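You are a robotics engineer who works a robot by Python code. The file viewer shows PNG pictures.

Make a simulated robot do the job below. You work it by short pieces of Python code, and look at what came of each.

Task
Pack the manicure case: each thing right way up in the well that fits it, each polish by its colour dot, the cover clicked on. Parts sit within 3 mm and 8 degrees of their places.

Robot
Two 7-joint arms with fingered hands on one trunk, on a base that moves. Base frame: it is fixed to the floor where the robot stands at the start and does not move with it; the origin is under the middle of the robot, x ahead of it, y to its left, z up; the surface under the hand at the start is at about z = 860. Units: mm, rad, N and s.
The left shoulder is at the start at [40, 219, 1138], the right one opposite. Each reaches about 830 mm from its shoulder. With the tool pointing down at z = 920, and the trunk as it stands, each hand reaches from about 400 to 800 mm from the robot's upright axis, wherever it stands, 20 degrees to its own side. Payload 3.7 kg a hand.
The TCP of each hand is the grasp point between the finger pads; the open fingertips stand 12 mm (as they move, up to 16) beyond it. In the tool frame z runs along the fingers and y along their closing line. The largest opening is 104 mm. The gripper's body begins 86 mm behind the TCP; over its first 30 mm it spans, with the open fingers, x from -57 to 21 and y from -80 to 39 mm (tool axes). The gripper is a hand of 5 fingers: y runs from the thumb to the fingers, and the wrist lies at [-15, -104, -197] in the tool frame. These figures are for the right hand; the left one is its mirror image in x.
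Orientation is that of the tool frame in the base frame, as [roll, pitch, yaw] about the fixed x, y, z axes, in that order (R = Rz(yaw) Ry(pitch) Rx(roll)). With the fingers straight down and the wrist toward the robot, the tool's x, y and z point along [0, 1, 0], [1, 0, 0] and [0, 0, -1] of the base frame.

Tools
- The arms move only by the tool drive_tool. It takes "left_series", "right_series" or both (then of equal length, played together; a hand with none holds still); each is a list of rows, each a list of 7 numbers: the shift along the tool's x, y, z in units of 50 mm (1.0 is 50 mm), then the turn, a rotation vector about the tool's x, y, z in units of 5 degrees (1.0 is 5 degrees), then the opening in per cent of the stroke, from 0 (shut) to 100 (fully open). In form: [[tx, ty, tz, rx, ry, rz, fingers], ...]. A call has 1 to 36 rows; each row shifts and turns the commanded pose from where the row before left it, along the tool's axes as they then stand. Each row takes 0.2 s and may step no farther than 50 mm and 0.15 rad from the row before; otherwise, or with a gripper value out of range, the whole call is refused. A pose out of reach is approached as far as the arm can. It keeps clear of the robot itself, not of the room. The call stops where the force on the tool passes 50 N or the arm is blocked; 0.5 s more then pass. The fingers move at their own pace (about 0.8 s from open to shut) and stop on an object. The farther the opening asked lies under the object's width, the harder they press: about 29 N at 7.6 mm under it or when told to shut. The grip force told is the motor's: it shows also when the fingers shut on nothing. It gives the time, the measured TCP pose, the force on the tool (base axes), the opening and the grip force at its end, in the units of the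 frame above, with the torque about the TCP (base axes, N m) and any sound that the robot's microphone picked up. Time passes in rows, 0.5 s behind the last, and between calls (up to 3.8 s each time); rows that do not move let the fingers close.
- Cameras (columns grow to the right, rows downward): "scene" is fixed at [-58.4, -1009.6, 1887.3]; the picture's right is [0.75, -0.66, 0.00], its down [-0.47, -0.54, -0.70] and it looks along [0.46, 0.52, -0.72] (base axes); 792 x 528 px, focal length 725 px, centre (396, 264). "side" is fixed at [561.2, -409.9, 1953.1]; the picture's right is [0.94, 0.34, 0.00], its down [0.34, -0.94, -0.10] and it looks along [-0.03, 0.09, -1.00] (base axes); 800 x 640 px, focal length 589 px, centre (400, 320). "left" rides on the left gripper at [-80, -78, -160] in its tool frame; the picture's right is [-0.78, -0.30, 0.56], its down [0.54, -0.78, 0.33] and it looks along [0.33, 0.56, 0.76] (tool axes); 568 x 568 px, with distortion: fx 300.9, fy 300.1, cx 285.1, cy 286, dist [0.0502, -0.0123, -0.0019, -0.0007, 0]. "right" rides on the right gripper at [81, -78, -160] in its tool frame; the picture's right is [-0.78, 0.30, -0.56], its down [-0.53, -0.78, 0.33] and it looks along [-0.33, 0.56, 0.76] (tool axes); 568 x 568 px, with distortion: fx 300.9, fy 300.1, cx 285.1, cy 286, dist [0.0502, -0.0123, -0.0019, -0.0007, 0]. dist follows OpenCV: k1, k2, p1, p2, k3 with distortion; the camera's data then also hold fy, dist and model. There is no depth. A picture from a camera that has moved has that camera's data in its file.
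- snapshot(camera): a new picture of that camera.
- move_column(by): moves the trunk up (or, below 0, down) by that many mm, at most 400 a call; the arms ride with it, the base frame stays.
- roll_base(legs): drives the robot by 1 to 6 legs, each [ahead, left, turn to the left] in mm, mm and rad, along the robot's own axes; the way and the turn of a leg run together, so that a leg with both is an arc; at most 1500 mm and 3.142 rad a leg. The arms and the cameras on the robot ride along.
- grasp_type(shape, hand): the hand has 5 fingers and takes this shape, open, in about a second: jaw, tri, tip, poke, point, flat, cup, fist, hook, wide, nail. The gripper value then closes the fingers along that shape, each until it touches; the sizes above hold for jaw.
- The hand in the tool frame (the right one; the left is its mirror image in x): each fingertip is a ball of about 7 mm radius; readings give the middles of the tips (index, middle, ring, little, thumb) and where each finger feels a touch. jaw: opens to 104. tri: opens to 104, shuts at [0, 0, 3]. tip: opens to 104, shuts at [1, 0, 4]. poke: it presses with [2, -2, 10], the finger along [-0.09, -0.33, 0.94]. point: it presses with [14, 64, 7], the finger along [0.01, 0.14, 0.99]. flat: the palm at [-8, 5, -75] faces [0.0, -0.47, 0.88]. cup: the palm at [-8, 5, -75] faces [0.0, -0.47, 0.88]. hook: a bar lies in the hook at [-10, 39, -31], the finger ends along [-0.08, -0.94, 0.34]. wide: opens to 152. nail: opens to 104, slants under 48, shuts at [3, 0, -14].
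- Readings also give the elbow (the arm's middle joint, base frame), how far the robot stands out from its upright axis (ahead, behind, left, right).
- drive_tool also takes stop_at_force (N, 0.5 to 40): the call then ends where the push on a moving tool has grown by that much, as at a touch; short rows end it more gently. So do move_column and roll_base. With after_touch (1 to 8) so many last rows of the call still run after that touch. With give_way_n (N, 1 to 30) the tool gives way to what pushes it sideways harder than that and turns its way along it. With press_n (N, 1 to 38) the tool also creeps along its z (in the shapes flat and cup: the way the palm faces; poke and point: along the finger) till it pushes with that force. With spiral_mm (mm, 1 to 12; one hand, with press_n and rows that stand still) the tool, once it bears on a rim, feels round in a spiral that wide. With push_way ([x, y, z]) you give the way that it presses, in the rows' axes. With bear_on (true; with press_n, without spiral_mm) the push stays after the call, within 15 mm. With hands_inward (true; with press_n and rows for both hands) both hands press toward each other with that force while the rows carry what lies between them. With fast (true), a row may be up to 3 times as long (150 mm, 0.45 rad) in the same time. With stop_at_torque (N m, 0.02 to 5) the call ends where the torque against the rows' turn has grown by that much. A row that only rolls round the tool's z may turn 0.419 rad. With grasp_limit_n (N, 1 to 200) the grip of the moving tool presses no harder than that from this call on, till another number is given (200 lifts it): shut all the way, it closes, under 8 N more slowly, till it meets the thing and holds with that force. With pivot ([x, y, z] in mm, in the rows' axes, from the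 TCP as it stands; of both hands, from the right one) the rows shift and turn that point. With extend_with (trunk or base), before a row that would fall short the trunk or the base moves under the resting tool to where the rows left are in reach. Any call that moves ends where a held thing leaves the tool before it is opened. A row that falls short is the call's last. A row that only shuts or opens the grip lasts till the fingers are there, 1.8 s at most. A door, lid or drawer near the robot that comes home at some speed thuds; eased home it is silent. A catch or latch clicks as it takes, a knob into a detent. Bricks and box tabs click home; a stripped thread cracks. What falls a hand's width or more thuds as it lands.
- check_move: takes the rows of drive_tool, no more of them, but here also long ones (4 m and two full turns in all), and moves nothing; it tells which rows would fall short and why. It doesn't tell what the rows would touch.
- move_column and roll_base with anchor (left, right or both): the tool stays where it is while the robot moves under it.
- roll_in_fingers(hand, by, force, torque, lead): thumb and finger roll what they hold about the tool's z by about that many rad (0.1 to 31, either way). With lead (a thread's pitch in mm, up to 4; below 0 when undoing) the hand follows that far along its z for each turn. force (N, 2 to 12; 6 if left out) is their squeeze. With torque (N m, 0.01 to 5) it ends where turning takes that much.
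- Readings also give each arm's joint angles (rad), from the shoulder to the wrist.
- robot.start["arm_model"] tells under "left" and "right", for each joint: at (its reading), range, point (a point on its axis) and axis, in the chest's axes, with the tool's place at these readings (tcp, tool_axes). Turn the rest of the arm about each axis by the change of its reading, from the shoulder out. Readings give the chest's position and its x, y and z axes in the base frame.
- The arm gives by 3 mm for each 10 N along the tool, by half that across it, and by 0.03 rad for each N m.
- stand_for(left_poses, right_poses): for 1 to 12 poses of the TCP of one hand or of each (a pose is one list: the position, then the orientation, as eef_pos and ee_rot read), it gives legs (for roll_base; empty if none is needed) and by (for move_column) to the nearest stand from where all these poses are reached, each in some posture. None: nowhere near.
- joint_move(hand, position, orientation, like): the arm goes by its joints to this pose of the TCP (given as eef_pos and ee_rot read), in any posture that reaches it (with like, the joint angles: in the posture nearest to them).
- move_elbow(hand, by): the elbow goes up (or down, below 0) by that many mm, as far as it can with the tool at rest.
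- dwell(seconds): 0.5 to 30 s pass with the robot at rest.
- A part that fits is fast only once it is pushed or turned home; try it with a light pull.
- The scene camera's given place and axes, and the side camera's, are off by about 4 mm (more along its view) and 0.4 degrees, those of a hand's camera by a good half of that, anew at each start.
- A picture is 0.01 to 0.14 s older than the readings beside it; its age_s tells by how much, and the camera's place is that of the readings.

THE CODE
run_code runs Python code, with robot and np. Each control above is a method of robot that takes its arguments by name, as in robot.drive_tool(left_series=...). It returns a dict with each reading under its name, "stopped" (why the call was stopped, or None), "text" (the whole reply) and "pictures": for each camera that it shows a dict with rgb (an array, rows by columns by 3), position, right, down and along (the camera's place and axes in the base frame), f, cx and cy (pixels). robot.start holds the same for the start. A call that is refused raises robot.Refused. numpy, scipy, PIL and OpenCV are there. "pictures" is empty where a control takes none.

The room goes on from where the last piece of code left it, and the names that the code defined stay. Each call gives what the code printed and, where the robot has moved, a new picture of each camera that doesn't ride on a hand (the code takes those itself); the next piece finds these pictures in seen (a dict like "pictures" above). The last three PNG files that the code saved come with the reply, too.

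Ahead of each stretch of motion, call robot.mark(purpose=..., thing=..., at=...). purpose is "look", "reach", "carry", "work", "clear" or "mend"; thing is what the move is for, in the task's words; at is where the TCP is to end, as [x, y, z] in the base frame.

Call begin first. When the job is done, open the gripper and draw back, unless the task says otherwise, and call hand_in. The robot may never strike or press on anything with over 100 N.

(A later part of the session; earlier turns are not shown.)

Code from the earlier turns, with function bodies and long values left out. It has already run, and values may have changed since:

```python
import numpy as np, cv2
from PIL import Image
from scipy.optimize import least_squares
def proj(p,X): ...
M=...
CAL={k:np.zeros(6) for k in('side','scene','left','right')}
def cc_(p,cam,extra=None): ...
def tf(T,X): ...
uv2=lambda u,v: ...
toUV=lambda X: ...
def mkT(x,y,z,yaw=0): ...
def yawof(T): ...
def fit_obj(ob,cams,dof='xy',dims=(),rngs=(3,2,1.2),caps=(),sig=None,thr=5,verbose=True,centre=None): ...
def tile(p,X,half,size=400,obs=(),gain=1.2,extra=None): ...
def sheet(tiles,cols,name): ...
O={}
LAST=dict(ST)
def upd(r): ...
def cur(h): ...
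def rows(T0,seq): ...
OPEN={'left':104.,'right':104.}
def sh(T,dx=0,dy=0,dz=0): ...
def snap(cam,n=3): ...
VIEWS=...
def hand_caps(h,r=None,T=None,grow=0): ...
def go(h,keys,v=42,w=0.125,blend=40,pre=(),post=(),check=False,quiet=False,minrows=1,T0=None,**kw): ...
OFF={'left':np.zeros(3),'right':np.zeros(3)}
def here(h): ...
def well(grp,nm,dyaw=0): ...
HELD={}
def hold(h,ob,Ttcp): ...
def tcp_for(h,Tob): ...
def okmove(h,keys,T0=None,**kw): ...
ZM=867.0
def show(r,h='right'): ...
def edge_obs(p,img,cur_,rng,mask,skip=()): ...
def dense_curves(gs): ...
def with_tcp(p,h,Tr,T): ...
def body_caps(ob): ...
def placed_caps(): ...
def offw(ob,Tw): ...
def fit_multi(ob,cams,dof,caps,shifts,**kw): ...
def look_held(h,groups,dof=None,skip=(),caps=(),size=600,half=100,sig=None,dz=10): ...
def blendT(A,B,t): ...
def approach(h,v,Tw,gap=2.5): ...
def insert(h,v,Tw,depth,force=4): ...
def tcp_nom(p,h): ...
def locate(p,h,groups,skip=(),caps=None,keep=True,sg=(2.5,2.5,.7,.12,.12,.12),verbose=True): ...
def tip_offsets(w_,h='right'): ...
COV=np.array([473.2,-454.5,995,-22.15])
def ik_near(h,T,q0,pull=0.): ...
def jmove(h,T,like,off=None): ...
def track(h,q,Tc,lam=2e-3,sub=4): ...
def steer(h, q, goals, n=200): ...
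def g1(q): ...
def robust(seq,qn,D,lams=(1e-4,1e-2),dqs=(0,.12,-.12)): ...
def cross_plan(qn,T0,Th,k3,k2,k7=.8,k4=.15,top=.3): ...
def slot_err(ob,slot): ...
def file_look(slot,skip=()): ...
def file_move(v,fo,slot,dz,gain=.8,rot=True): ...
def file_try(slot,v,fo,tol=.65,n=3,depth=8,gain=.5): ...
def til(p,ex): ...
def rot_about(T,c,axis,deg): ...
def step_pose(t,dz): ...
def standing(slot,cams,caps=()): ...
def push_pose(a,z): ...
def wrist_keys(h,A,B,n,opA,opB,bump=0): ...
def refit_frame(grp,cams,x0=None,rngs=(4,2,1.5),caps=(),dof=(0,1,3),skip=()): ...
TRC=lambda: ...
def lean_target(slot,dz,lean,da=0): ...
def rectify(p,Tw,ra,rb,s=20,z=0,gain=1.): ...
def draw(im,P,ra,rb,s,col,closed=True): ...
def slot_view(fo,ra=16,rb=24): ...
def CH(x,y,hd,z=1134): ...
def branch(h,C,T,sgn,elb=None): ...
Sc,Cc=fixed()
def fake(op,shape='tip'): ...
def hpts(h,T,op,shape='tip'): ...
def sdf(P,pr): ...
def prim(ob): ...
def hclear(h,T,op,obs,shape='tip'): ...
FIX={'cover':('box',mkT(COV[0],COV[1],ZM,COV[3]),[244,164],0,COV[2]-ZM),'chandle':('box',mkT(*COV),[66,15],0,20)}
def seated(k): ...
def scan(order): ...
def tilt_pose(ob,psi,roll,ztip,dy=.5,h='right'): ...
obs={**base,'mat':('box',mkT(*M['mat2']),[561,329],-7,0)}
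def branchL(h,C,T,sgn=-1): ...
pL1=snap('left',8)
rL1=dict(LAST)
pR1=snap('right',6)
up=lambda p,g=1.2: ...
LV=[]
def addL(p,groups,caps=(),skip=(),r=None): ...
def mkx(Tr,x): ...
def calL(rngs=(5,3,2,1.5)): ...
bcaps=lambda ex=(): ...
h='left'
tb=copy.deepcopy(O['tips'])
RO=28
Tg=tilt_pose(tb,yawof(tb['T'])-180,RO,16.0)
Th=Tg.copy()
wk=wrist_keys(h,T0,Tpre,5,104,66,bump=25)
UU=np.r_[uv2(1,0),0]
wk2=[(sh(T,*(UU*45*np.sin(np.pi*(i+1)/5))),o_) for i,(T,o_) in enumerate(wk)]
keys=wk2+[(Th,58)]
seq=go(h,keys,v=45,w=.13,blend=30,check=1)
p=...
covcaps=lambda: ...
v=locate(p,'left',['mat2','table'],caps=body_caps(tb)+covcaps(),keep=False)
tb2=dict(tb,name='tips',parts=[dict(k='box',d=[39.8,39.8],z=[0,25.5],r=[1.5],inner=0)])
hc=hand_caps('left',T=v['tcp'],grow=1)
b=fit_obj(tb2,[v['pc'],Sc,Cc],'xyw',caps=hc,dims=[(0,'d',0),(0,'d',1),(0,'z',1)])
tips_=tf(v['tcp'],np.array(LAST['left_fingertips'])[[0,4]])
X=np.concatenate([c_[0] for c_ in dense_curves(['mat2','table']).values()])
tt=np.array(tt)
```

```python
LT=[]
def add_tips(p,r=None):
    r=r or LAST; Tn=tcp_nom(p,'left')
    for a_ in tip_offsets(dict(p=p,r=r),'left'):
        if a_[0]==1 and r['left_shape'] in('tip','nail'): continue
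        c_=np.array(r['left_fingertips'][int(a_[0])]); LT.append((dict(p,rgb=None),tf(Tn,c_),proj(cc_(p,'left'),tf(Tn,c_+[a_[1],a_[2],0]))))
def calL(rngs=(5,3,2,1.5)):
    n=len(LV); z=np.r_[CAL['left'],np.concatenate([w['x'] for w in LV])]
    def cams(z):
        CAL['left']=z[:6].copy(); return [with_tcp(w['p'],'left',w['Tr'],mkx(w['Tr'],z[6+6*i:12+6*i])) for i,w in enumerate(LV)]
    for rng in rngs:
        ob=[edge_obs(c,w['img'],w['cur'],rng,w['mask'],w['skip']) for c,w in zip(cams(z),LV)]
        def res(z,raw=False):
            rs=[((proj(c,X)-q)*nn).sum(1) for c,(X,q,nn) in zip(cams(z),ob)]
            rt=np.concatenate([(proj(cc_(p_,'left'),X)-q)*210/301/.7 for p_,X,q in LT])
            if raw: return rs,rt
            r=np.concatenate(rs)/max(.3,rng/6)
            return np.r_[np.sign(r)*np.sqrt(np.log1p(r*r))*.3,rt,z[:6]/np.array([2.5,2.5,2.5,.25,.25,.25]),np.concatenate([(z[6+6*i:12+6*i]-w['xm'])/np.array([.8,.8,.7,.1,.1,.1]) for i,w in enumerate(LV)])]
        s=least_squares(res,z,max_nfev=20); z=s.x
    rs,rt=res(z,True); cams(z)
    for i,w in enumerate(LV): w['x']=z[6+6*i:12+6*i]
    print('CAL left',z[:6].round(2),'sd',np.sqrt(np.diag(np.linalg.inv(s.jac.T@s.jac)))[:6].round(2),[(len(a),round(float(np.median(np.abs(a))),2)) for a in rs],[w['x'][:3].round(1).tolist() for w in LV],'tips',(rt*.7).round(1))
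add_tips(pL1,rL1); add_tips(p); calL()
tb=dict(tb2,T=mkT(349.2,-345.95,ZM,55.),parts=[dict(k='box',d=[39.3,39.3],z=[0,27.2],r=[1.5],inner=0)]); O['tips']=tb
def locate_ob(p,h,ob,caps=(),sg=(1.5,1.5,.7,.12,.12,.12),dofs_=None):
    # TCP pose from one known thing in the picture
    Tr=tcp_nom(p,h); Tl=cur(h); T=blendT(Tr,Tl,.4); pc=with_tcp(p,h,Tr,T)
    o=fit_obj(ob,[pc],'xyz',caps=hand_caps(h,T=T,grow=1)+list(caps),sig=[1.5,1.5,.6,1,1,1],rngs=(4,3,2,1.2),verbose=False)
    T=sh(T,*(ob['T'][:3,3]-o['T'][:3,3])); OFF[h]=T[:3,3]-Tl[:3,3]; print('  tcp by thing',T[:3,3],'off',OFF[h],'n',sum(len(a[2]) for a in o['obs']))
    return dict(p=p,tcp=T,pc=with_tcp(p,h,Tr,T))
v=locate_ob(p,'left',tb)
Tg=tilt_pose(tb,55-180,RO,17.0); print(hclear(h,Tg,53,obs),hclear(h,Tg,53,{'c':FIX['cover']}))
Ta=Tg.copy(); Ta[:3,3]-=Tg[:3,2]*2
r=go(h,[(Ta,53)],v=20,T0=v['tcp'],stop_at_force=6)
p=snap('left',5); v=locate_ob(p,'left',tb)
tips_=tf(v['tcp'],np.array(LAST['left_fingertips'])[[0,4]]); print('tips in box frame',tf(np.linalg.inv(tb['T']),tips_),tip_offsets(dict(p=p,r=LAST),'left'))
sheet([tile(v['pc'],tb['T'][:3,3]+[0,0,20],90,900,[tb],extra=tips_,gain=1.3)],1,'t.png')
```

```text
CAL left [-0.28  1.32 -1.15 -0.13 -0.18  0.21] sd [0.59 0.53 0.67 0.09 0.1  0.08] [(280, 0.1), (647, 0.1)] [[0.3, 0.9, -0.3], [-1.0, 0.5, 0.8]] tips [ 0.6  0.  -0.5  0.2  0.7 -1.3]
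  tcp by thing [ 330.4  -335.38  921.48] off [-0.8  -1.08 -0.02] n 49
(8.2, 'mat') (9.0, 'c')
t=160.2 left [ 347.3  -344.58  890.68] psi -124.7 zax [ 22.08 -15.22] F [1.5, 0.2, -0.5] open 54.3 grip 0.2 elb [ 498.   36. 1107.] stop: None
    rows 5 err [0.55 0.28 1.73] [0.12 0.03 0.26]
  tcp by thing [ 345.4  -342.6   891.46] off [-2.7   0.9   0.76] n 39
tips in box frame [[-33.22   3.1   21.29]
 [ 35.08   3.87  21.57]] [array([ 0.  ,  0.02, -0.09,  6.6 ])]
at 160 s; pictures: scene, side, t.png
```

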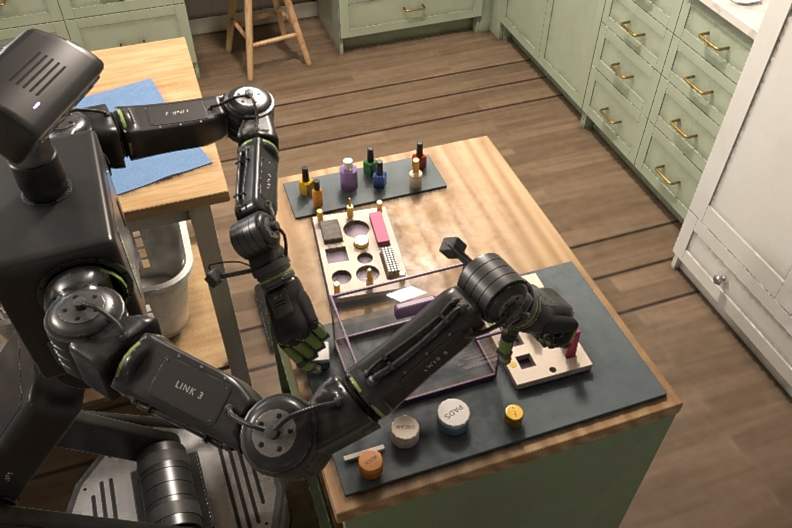

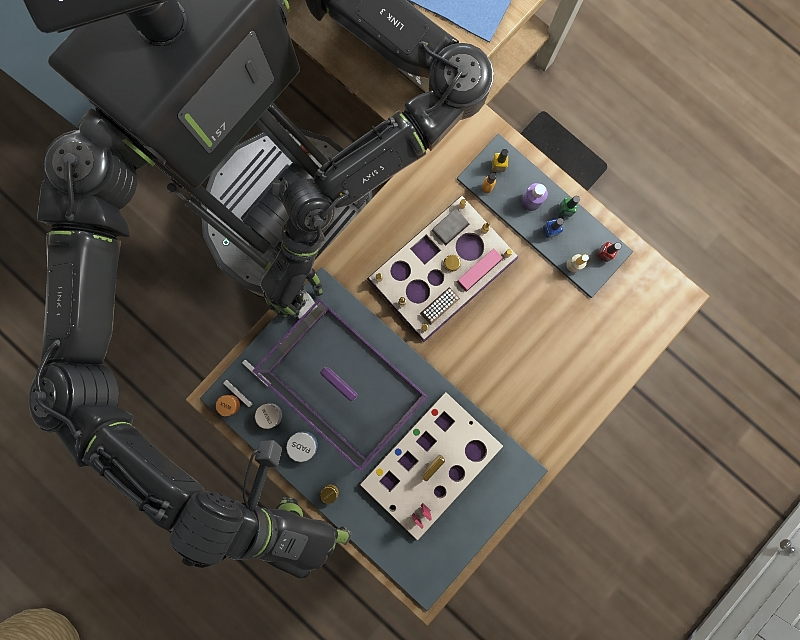

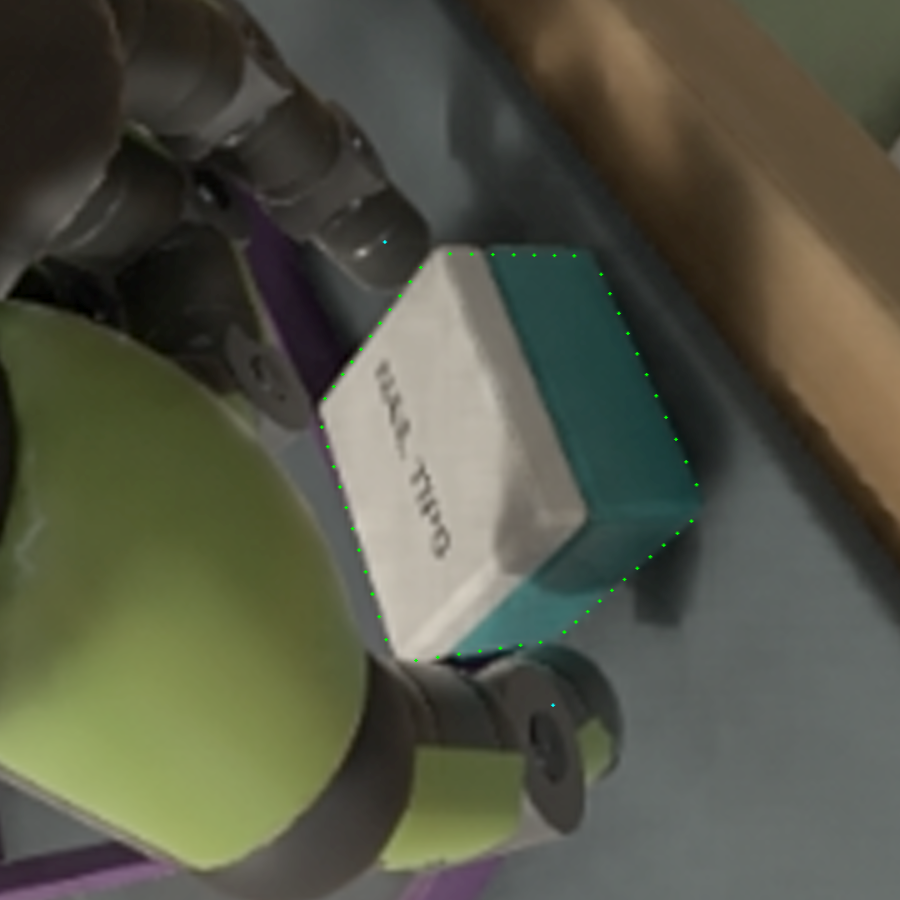

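```python
print('reading',cur('left')[:3,3],'picture',tcp_nom(p,'left')[:3,3])
OFF['left']=np.zeros(3)
v=locate(p,'left',['mat2'],caps=body_caps(tb)+covcaps(),keep=False,sg=(1,1,.7,.12,.12,.12))
hc=hand_caps('left',T=v['tcp'],grow=1)
b=fit_obj(tb,[v['pc'],Sc,Cc],'xyw',caps=hc,dims=[(0,'d',0),(0,'d',1),(0,'z',1)],rngs=(5,3,2,1.2))
tbi=dict(tb,parts=[dict(k='box',d=[39.5,39.5],z=[0,27.2],r=[1.],inner=0)])
b1=fit_obj(tbi,[v['pc']],'xyw',caps=hc,rngs=(5,3,2,1.2))
tips_=tf(v['tcp'],np.array(LAST['left_fingertips'])[[0,4]]); print('tips in box frame',tf(np.linalg.inv(b['T']),tips_))
X=np.concatenate([c_[0] for c_ in dense_curves(['mat2','table']).values()])
sheet([tile(v['pc'],tb['T'][:3,3]+[0,0,20],90,900,[b],extra=np.r_[tips_,X],gain=1.3),tile(v['pc'],tb['T'][:3,3]+[0,0,20],200,900,[b1],extra=np.r_[tips_,X],gain=1.3)],2,'t.png')
```

```text
reading [ 348.1 -343.5  890.7] picture [ 347.8  -342.7   890.35]
  located: 65/77 pts, med 0.15 px; tcp [ 347.   -343.02  890.47] d [-0.79 -0.32  0.12  0.03 -0.02  0.  ]
tips pos [ 349.98 -345.34  867.  ] yaw 54.9 tilt [0. 0.] d [ 0.78  0.61 -0.1 ] dims [39.1  38.71 26.62] sd [0.1  0.14 0.39] [(0, 39, 0.08), (1, 29, 0.55), (2, 15, 0.06)]
tips pos [ 350.34 -345.95  867.  ] yaw 54.9 tilt [0. 0.] d [ 1.14 -0.   -0.06] dims [] sd [0.12 0.12 0.49] [(0, 31, 0.16)]
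tips in box frame [[-33.6    1.77  20.29]
 [ 34.7    2.66  20.6 ]]
at 160 s; pictures: t.png
```

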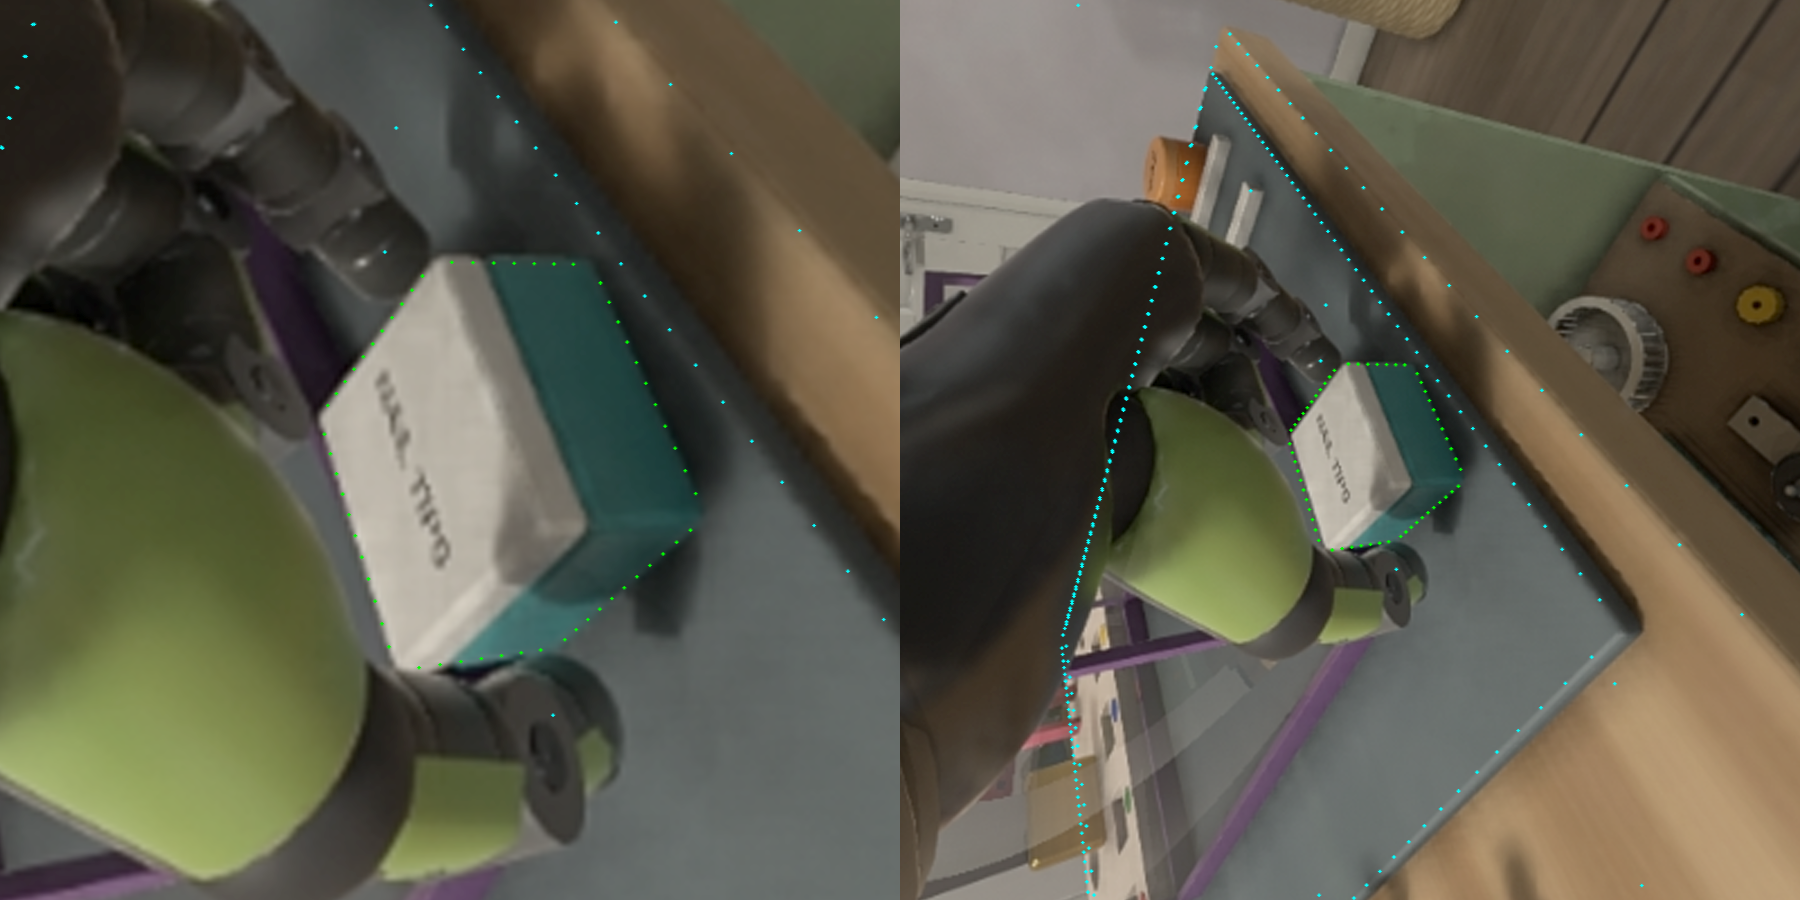

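```python
tb['T'][:2,3]=[349.5,-345.5]
T0=v['tcp']; Tg=tilt_pose(tb,55-180,RO,16.8,dy=0.2); print((Tg-T0)[:3,3])
r=upd(robot.drive_tool(left_series=rows(T0,[(Tg,53),(Tg,53),(Tg,0)]),grasp_limit_n=6)); OPEN[h]=0; show(r,h); print(r['left_fingertips'])
p=snap('left',6)
v=locate(p,'left',['mat2'],caps=body_caps(tb)+covcaps(),keep=False,sg=(1,1,.7,.12,.12,.12))
hc=hand_caps('left',T=v['tcp'],grow=1)
tbi=dict(tb,parts=[dict(k='box',d=[39.6,39.6],z=[0,27.2],r=[1.],inner=0)])
b1=fit_multi(tbi,[v['pc']],'xyw',hc,[np.zeros(3),v['tcp'][:3,1]*1.5,-v['tcp'][:3,1]*1.5,UU*-2])
ts=np.array([t for t in r['left_touch'] if t is not None]); print('touches in box frame',tf(np.linalg.inv(b1['T']),tf(v['tcp'],ts)))
tips_=tf(v['tcp'],np.array(LAST['left_fingertips'])[[0,4]]); print('tips in box frame',tf(np.linalg.inv(b1['T']),tips_))
sheet([tile(v['pc'],tb['T'][:3,3]+[0,0,20],90,900,[b1],extra=tips_,gain=1.3)],1,'t.png')
```

```text
[ 1.   -1.67 -3.49]
t=162.2 left [ 348.   -344.62  887.87] psi -124.7 zax [ 22.08 -15.22] F [-0.9, -0.2, 0.0] open 34.7 grip 6.2 elb [ 496.   37. 1108.] stop: None
    ['left_mean force: [0.09, -0.14, 0.07]', 'left_touch: [[0.1, 18.6, 3.9], -, -, -, [0.2, -21.2, 3.2]]']
[[0.5, 23.6, 3.8], [9.6, -4.0, -53.7], [24.9, -9.0, -61.1], [35.9, -8.1, -65.5], [-0.2, -26.4, 2.9]]
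  located: 58/77 pts, med 0.16 px; tcp [ 347.5  -346.04  886.71] d [-0.29 -0.36  0.35  0.06 -0.04  0.01]
  tips: 20/26 med 0.19 pos [ 350.35 -346.39  867.  ] yaw 55.3 moved [ 0.85 -0.89  0.  ] 0.3 deg tilt [0. 0.]
touches in box frame [[-19.93   0.68  16.3 ]
 [ 19.87   0.82  17.  ]]
tips in box frame [[-24.93   0.39  16.57]
 [ 25.07   1.3   17.08]]
at 162 s; pictures: scene, side, t.png
```

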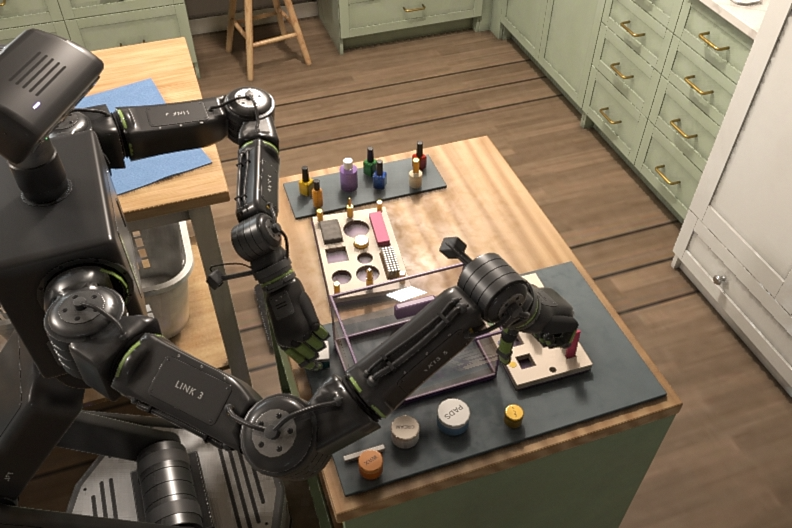

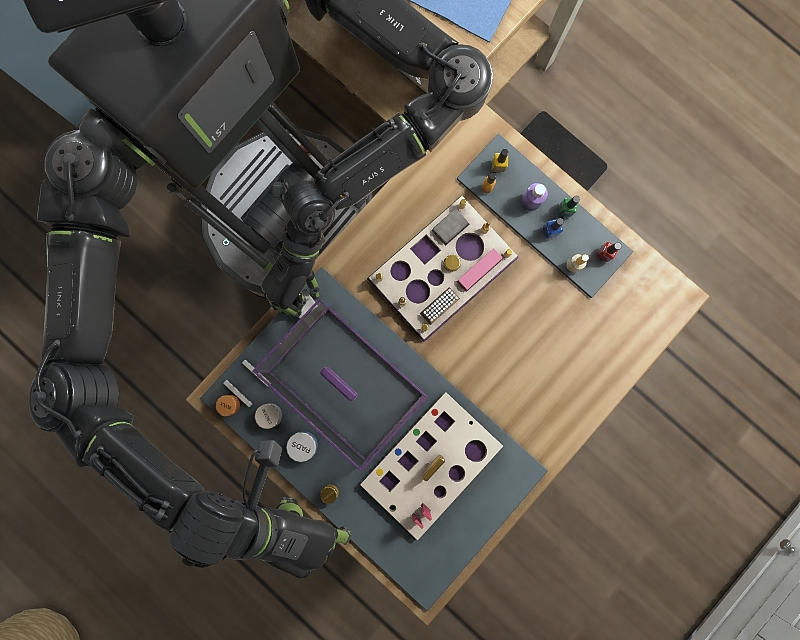

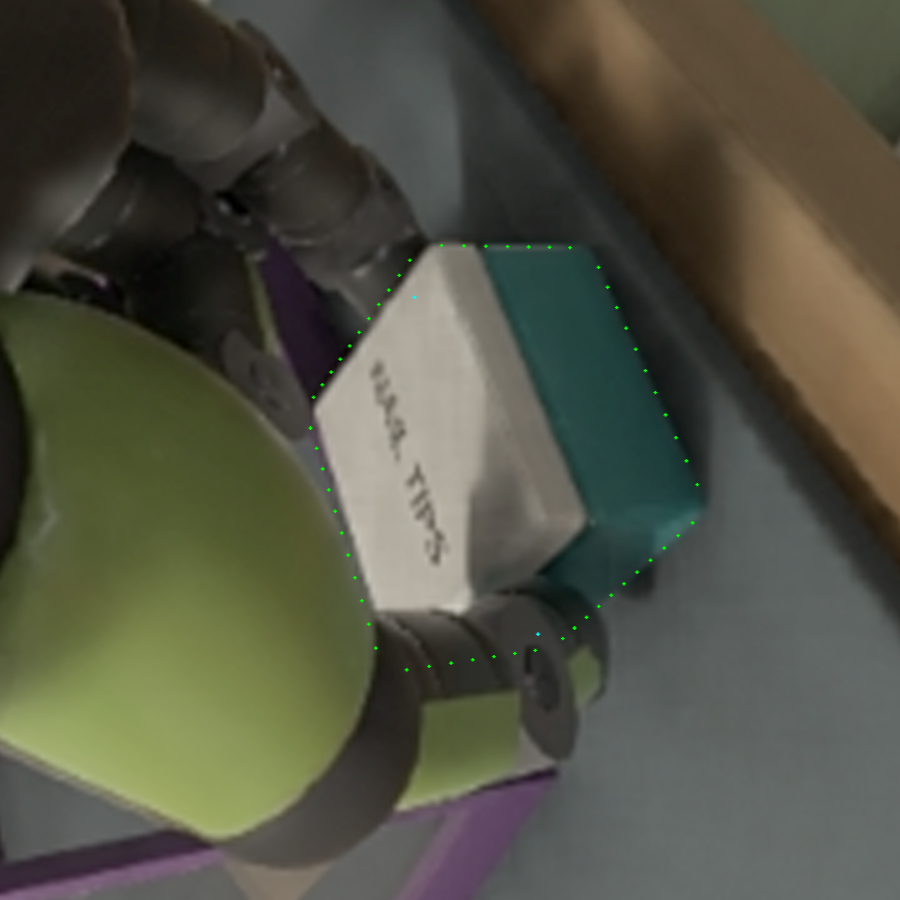

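```python
tbi=dict(b1,parts=[dict(k='box',d=[39.6,39.6],z=[0,26.6],r=[1.2],inner=0)]); tbi.pop('obs',None); tbi['T'][:2,3]=[350.0,-346.1]; hold(h,tbi,v['tcp'])
G=HELD[h]['G']; T0=v['tcp']; Wt=well('case','tips'); print(M['case.tips'])
Tob=sh(well('case','tips',90),dz=11); Th=tcp_for(h,Tob); print(np.degrees(np.arctan2(Th[1,1],Th[0,1])))
def carry_key(uv,zb,yaw):
    return tcp_for(h,mkT(*uv2(*uv),zb,yaw))
y0=yawof(tbi['T']); y1=yawof(Tob)
keys=[(carry_key((451,-187),ZM+22,y0),0),(carry_key((452,-140),ZM+52,y0+8),0),(carry_key((490,-40),ZM+58,y0+48),0),(carry_key(toUV(Wt[:3,3])[:2]+[-6,-6],ZM+50,y1-6),0),(Th,0)]
seq=go(h,keys,v=30,w=.10,blend=25,T0=T0,check=2)
obs2={k:pr for k,pr in obs.items() if k!='mat'}
def box_clear(T,ob,obs):
    pa=ob['parts'][0]; d=pa['d']; a=np.linspace(0,2*np.pi,24,endpoint=False)
    xy=np.c_[np.cos(a),np.sin(a)]*d[0]/2 if pa['k']=='cyl' else np.array([[x,y] for x in np.linspace(-d[0]/2,d[0]/2,5) for y in np.linspace(-d[1]/2,d[1]/2,5)])
    P=tf(T,np.r_[np.c_[xy,np.zeros(len(xy))],np.c_[xy,np.full(len(xy),pa['z'][1])]]); dd={k:sdf(P,pr).min() for k,pr in obs.items()}; k=min(dd,key=dd.get); return round(float(dd[k]),1),k
print([hclear(h,T,40,obs2) for T,_ in seq]); print([box_clear(T@G,tbi,obs2) for T,_ in seq])
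```

```text
in hand [-7.4  -1.36 18.39]
[-3.1  46.29 41.24 41.34]
-28.526631134475426
21 rows; elbow z [1108 1119 1128 1134 1134 1134 1134 1134 1134 1135 1135 1134 1134 1132 1131 1130 1128 1126 1121 1112 1109] err 0.0 margin [1.39 0.49 0.85 0.28 1.92 0.12 1.73] end elbow [ 508.33   76.86 1109.56]
every row is in reach
left fingertips at the last pose, as now bent (base frame): [[551.0, -184.0, 906.0], [518.0, -187.0, 961.0], [519.0, -176.0, 976.0], [523.0, -169.0, 985.0], [506.0, -160.0, 907.0]]
[(9.7, 'cover'), (11.8, 'cover'), (10.0, 'cover'), (5.1, 'cover'), (8.7, 'cover'), (20.3, 'cover'), (20.3, 'cover'), (19.2, 'cover'), (27.3, 'cover'), (36.7, 'post-103+62'), (28.8, 'post-103+62'), (26.1, 'post-103+62'), (26.8, 'post-103+62'), (32.1, 'post-103+62'), (41.5, 'post-103+62'), (39.6, 'pinthick'), (42.8, 'pinthick'), (47.2, 'potA'), (33.3, 'potA'), (17.9, 'potA'), (13.0, 'potA')]
[(10.3, 'cover'), (12.5, 'cover'), (16.3, 'cover'), (14.7, 'cover'), (19.5, 'cover'), (33.4, 'cover'), (41.8, 'post-103+62'), (35.4, 'post-103+62'), (27.2, 'post-103+62'), (20.0, 'post-103+62'), (19.9, 'post-103+62'), (22.7, 'post-103+62'), (23.3, 'post-103+62'), (22.8, 'post-103+62'), (28.1, 'post-103+62'), (37.9, 'post-103+62'), (44.6, 'pum'), (37.4, 'pum'), (26.1, 'pum'), (15.3, 'pum'), (13.8, 'pum')]
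at 162 s; pictures: scene, side
```

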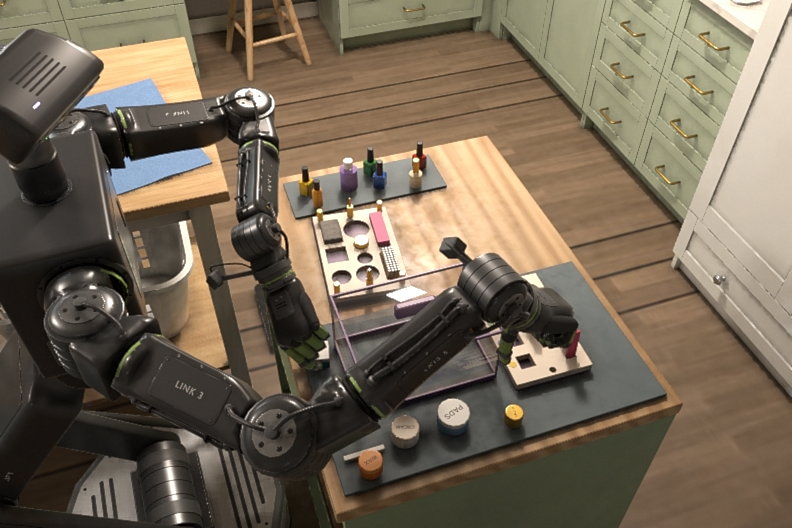

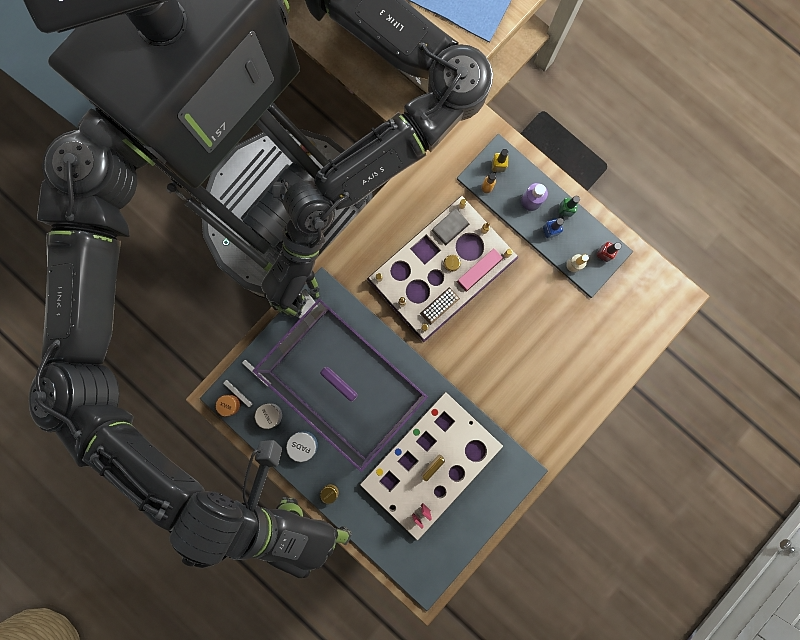

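```python
keys=[(carry_key((448,-187),ZM+20,y0),0),(carry_key((441,-140),ZM+50,y0+2),0),(carry_key((480,-35),ZM+60,y0+42),0),(carry_key(toUV(Wt[:3,3])[:2]+[-6,-6],ZM+50,y1-6),0),(Th,0)]
seq=go(h,keys,v=30,w=.10,blend=25,T0=T0,check=1)
m1=min(hclear(h,T,40,obs2) for T,_ in seq[1:]); m2=min(box_clear(T@G,tbi,obs2) for T,_ in seq); print(m1,m2)
if m1[0]>10 and m2[0]>9 and okmove(h,keys,T0=T0,v=30,w=.10,blend=25):
    robot.mark(purpose='carry',thing='nail tips box',at=list(map(float,sh(Th,dz=-20)[:3,3])))
    r=go(h,keys,v=30,w=.10,blend=25,T0=T0); print(LAST['left_joint angles'])
    p=snap('left',6); hb=dict(tbi,T=here(h)@G)
    addL(p,['case'],placed_caps()+body_caps(hb),skip=('case.pum','case.buf','case.brush','case.p1')); calL((4,2,1.5))
    v,ob,im=look_held(h,['case'],dof='xyzrpw',sig=[1,1,1,3,3,2],half=110,size=900); offw(ob,well('case','tips',90)); print((np.linalg.inv(v['tcp'])@ob['T'])[:3,3],G[:3,3])
    S_=cc_(snap('side',8),'side'); C_=cc_(snap('scene',8),'scene')
    sheet([im,tile(C_,ob['T'][:3,3],35,900,[ob])],2,'t.png')
```

```text
22 rows; elbow z [1108 1118 1129 1136 1136 1135 1135 1135 1136 1136 1137 1136 1135 1134 1133 1132 1130 1129 1126 1121 1113 1110] err 0.0 margin [1.38 0.49 0.85 0.23 1.9  0.12 1.73] end elbow [ 508.36   76.82 1110.03]
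(13.0, 'potA') (11.2, 'cover')
t=167.1 left [ 527.8  -176.74  908.71] psi -29.0 zax [12.81 23.27] F [0.2, -0.6, -0.6] open 34.5 grip 5.7 elb [ 504.   77. 1146.] stop: None
    ['left_touch: [[0.7, 19.0, 4.4], -, -, -, [0.1, -20.8, 3.8]]']
    rows 22 err [ 1.33 -2.44 -1.33] [-0.29  0.19 -0.47]
[1.618, 0.239, -1.745, 1.922, 0.866, -1.785, 1.335]
CAL left [-0.27  1.51 -0.84 -0.12 -0.16  0.2 ] sd [0.53 0.46 0.52 0.08 0.09 0.07] [(281, 0.1), (647, 0.1), (187, 0.17)] [[0.3, 0.9, -0.3], [-1.0, 0.5, 1.0], [-0.3, 0.9, -0.9]] tips [ 0.5 -0.1 -0.6  0.   0.6 -1.5]
  located: 145/187 pts, med 0.16 px; tcp [ 529.33 -175.62  910.29] d [-0.25  0.93 -0.92 -0.05  0.06  0.01]
  tips: 32/36 med 0.15 pos [ 529.21 -172.62  890.13] yaw 150.3 moved [ 0.14  0.56 -0.44] -0.9 deg tilt [0.4  1.84]
  off the well (a,b,z) [-2.99 -0.68 10.81] yaw -1.3 tilt [ 0.52 -1.81]
[-7.11 -1.5  19.04] [-7.4  -1.36 18.39]
at 167 s; pictures: scene, side, t.png
```

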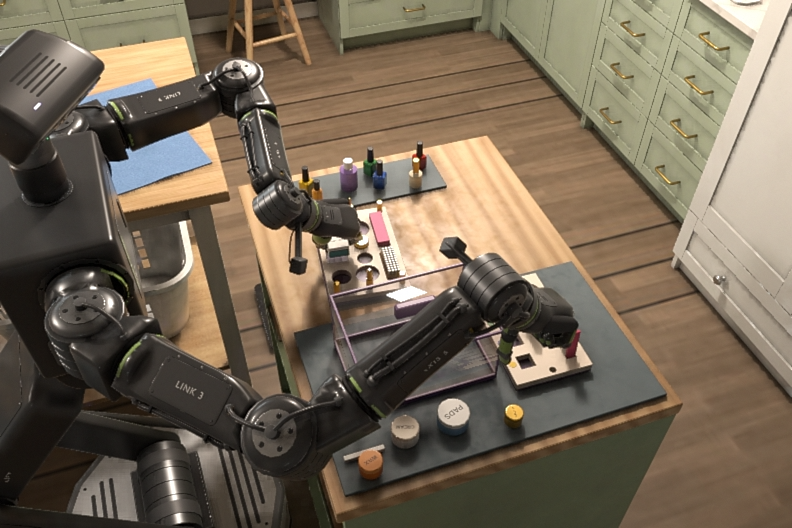

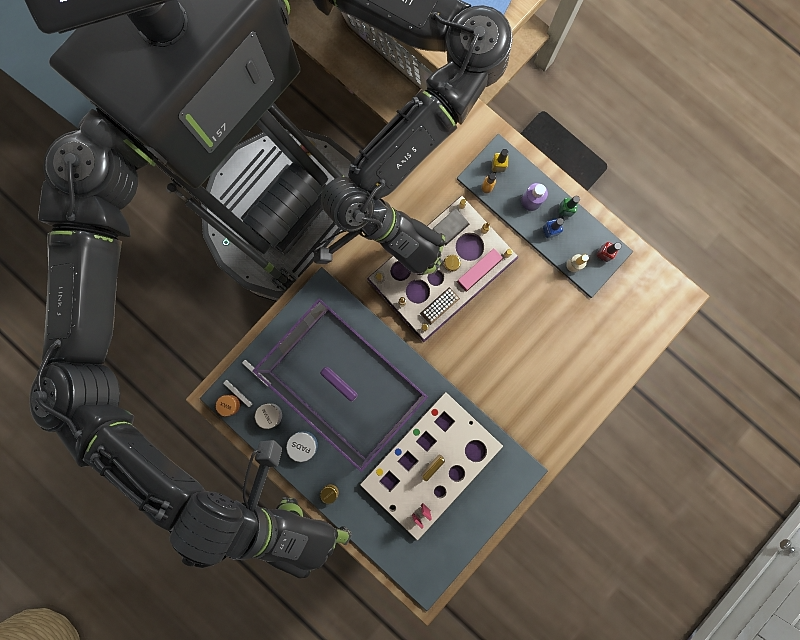

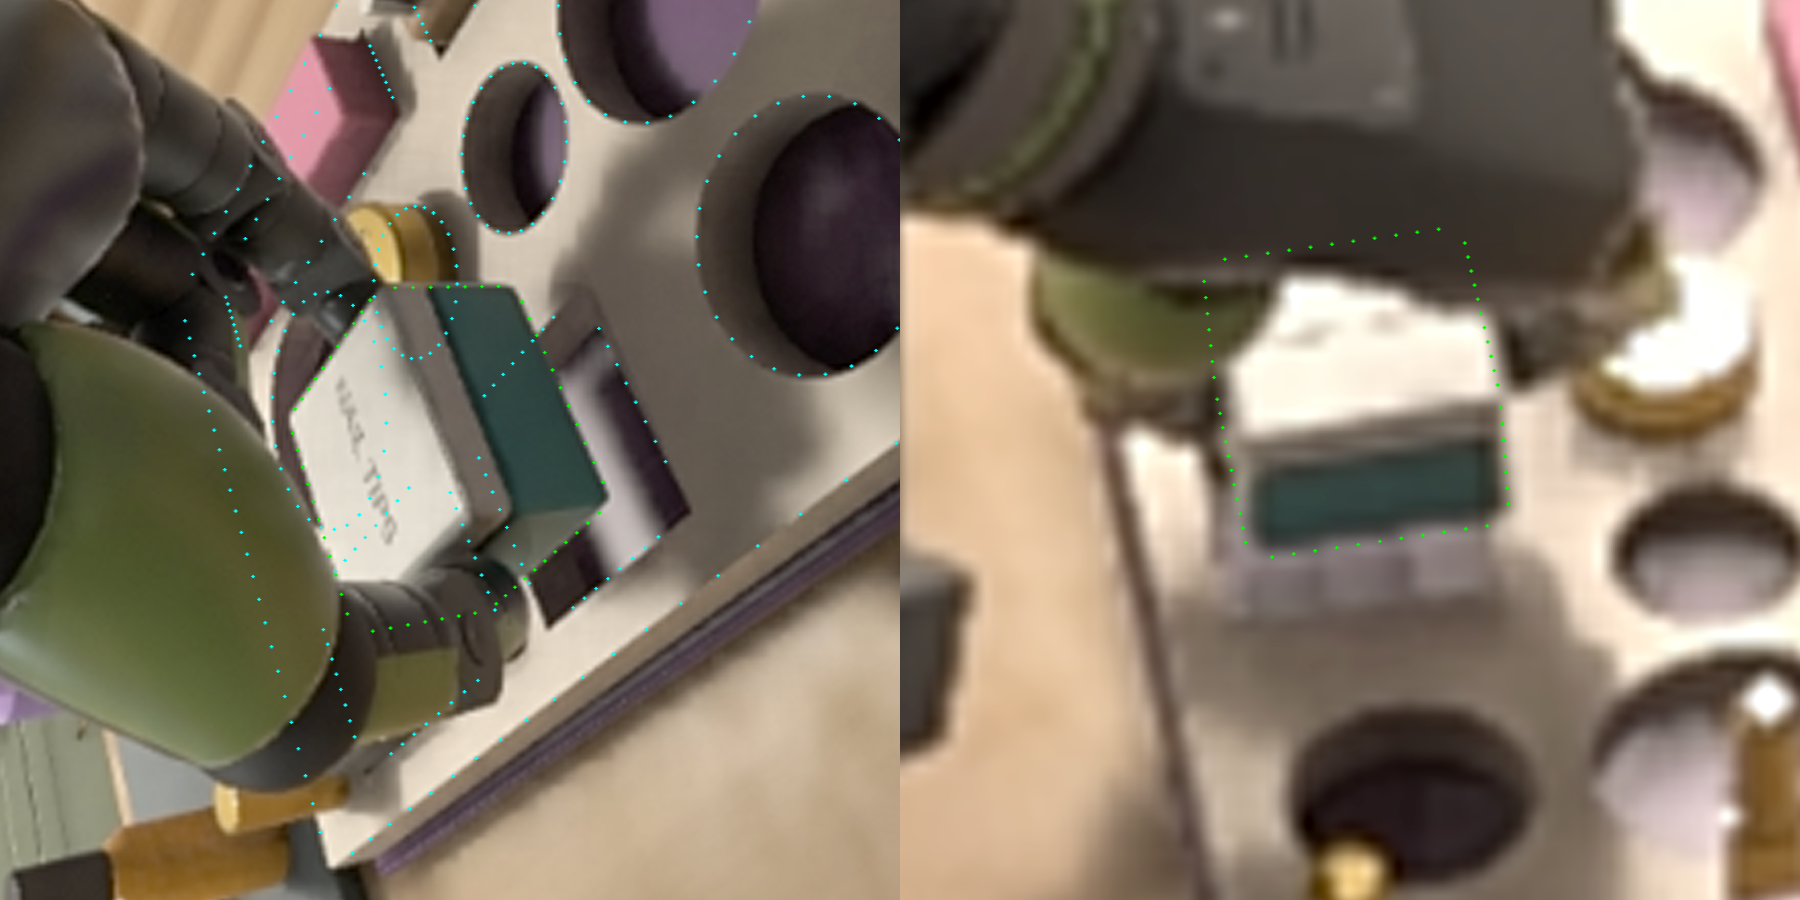

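```python
Wt=well('case','tips',90)
def joint_fit(v,ob,h,dof='xyzrpw',sig=[1,1,.7,2,2,2],extra_caps=(),cams=('scene','side'),n=8):
    cs=[v['pc']]+[cc_(snap(c_,n),c_) for c_ in cams]
    o=fit_obj(ob,cs,dof,caps=hand_caps(h,T=v['tcp'],grow=2)+list(extra_caps),sig=sig,centre=v['tcp'][:3,3],rngs=(3,2,1.2))
    return o,cs
o,cs=joint_fit(v,ob,h,cams=('scene',)); offw(o,Wt)
G1=np.linalg.inv(v['tcp'])@o['T']; HELD[h]['G']=blendT(HELD[h]['G'],G1,.7); offw(dict(T=v['tcp']@HELD[h]['G']),Wt)
r=approach(h,v,Wt,gap=3.)
v,ob,im=look_held(h,['case'],dof='xyzrpw',sig=[1,1,1,3,3,2],half=80,size=900); offw(ob,Wt)
o,cs=joint_fit(v,ob,h,cams=('scene',)); offw(o,Wt); offw(dict(T=v['tcp']@HELD[h]['G']),Wt)
sheet([tile(v['pc'],o['T'][:3,3]+[0,0,5],70,900,[],gain=1.4),tile(cs[1],o['T'][:3,3],25,900,[o])],2,'t.png')
```

```text
tips pos [ 529.56 -172.34  889.88] yaw 150.6 tilt [0.47 1.6 ] d [ 0.39  0.2  -0.26  0.24  0.07  0.25] dims [] sd [0.3  0.22 0.27 0.91 0.59 0.67] [(0, 36, 0.15), (1, 26, 0.35)]
  off the well (a,b,z) [-3.17 -1.09 10.55] yaw -1.1 tilt [ 0.35 -1.63]
  off the well (a,b,z) [-3.16 -0.8  10.76] yaw -0.9 tilt [ 0.21 -1.22]
t=168.0 left [ 527.13 -172.92  902.09] psi -27.9 zax [12.36 23.68] F [-0.9, 0.5, -1.0] open 34.5 grip 6.2 elb [ 505.   78. 1143.] stop: None
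    ['left_touch: [[0.6, 19.0, 3.9], -, -, -, [-0.2, -21.3, 3.6]]']
  located: 103/147 pts, med 0.18 px; tcp [ 526.23 -173.42  902.39] d [ 0.31  0.11  1.26 -0.06 -0.05  0.01]
  tips: 34/39 med 0.14 pos [ 526.33 -170.14  881.86] yaw 152.6 moved [ 0.08  0.23 -0.33] 0.8 deg tilt [ 0.82 -0.15]
  off the well (a,b,z) [ 0.72 -1.5   2.53] yaw 1.0 tilt [-0.79 -0.26]
tips pos [ 526.48 -170.12  881.77] yaw 152.3 tilt [0.66 0.19] d [ 0.08  0.15 -0.07 -0.35 -0.16 -0.26] dims [] sd [0.31 0.26 0.29 0.86 0.62 0.65] [(0, 37, 0.16), (1, 26, 0.27)]
  off the well (a,b,z) [ 0.59 -1.59  2.44] yaw 0.7 tilt [-0.49 -0.48]
  off the well (a,b,z) [ 0.68 -1.25  2.86] yaw 0.1 tilt [ 0.2  -1.16]
at 168 s; pictures: scene, side, t.png
```

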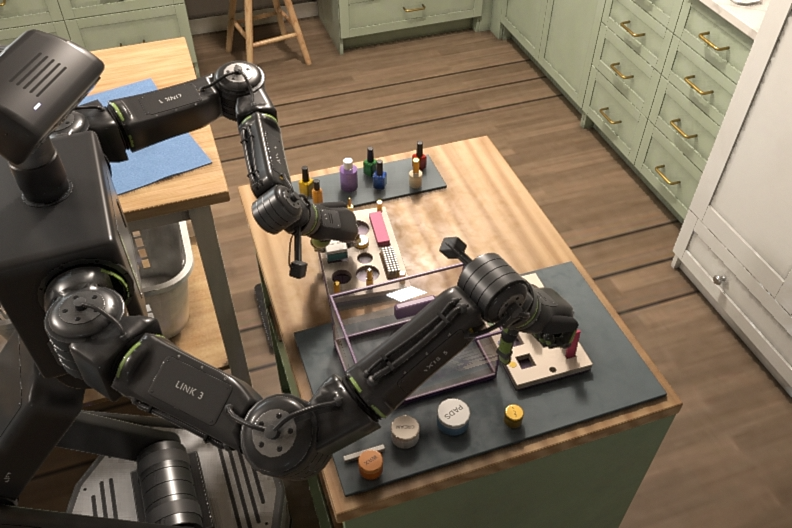

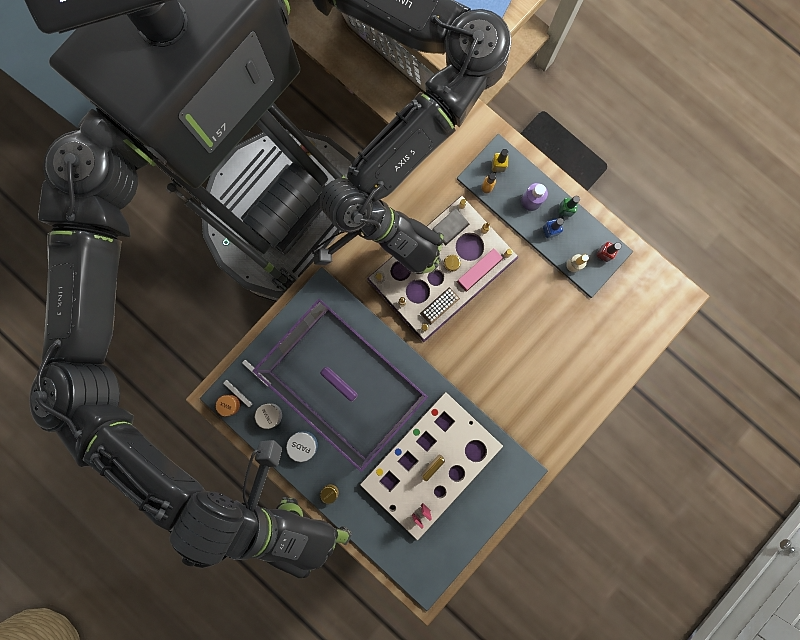

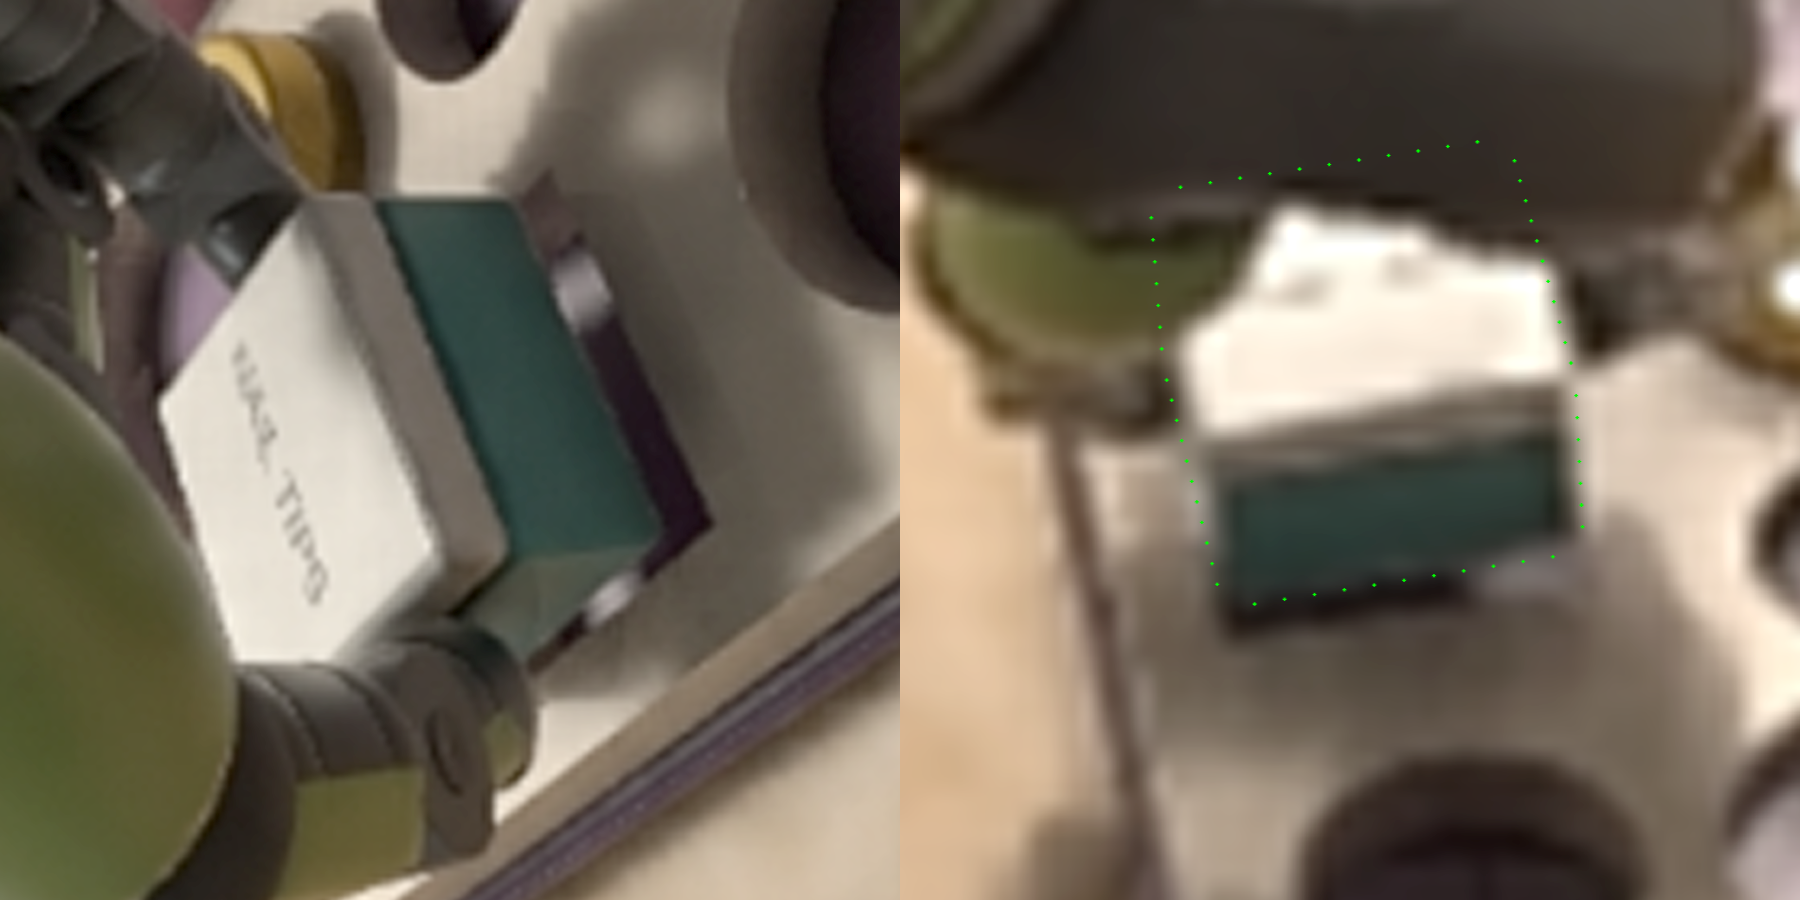

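```python
HELD[h]['G']=blendT(HELD[h]['G'],np.linalg.inv(v['tcp'])@o['T'],.6)
r,d=insert(h,v,Wt,8.5,force=3)
v,ob,im=look_held(h,['case'],dof='xyzrpw',sig=[1,1,1,3,3,2],half=80,size=900); offw(ob,Wt)
sheet([tile(v['pc'],ob['T'][:3,3]+[0,0,10],70,900,[],gain=1.4),im],2,'t.png')
```

```text
t=169.5 left [ 524.53 -175.22  895.39] psi -28.5 zax [12.6  23.67] F [0.6, 0.4, 0.1] open 34.6 grip 6.1 elb [ 505.   73. 1135.] stop: stopped in row 4 (left hand): the force on the tool changed by as much as was asked; the c
    ['left_touch: [[0.4, 18.5, 4.3], -, -, -, [-0.6, -21.7, 2.5]]']
   depth 4.4 of 8.5 side err [-1.54 -0.22]
  located: 97/129 pts, med 0.15 px; tcp [ 525.36 -175.    894.4 ] d [-0.2   1.16  0.64 -0.01 -0.03 -0.  ]
  tips: 18/28 med 0.11 pos [ 525.25 -171.68  874.2 ] yaw 151.4 moved [-0.29  0.08  0.25] -0.2 deg tilt [1.27 0.29]
  off the well (a,b,z) [ 0.94  0.37 -5.13] yaw -0.2 tilt [-0.98 -0.86]
at 169 s; pictures: scene, side, t.png
```

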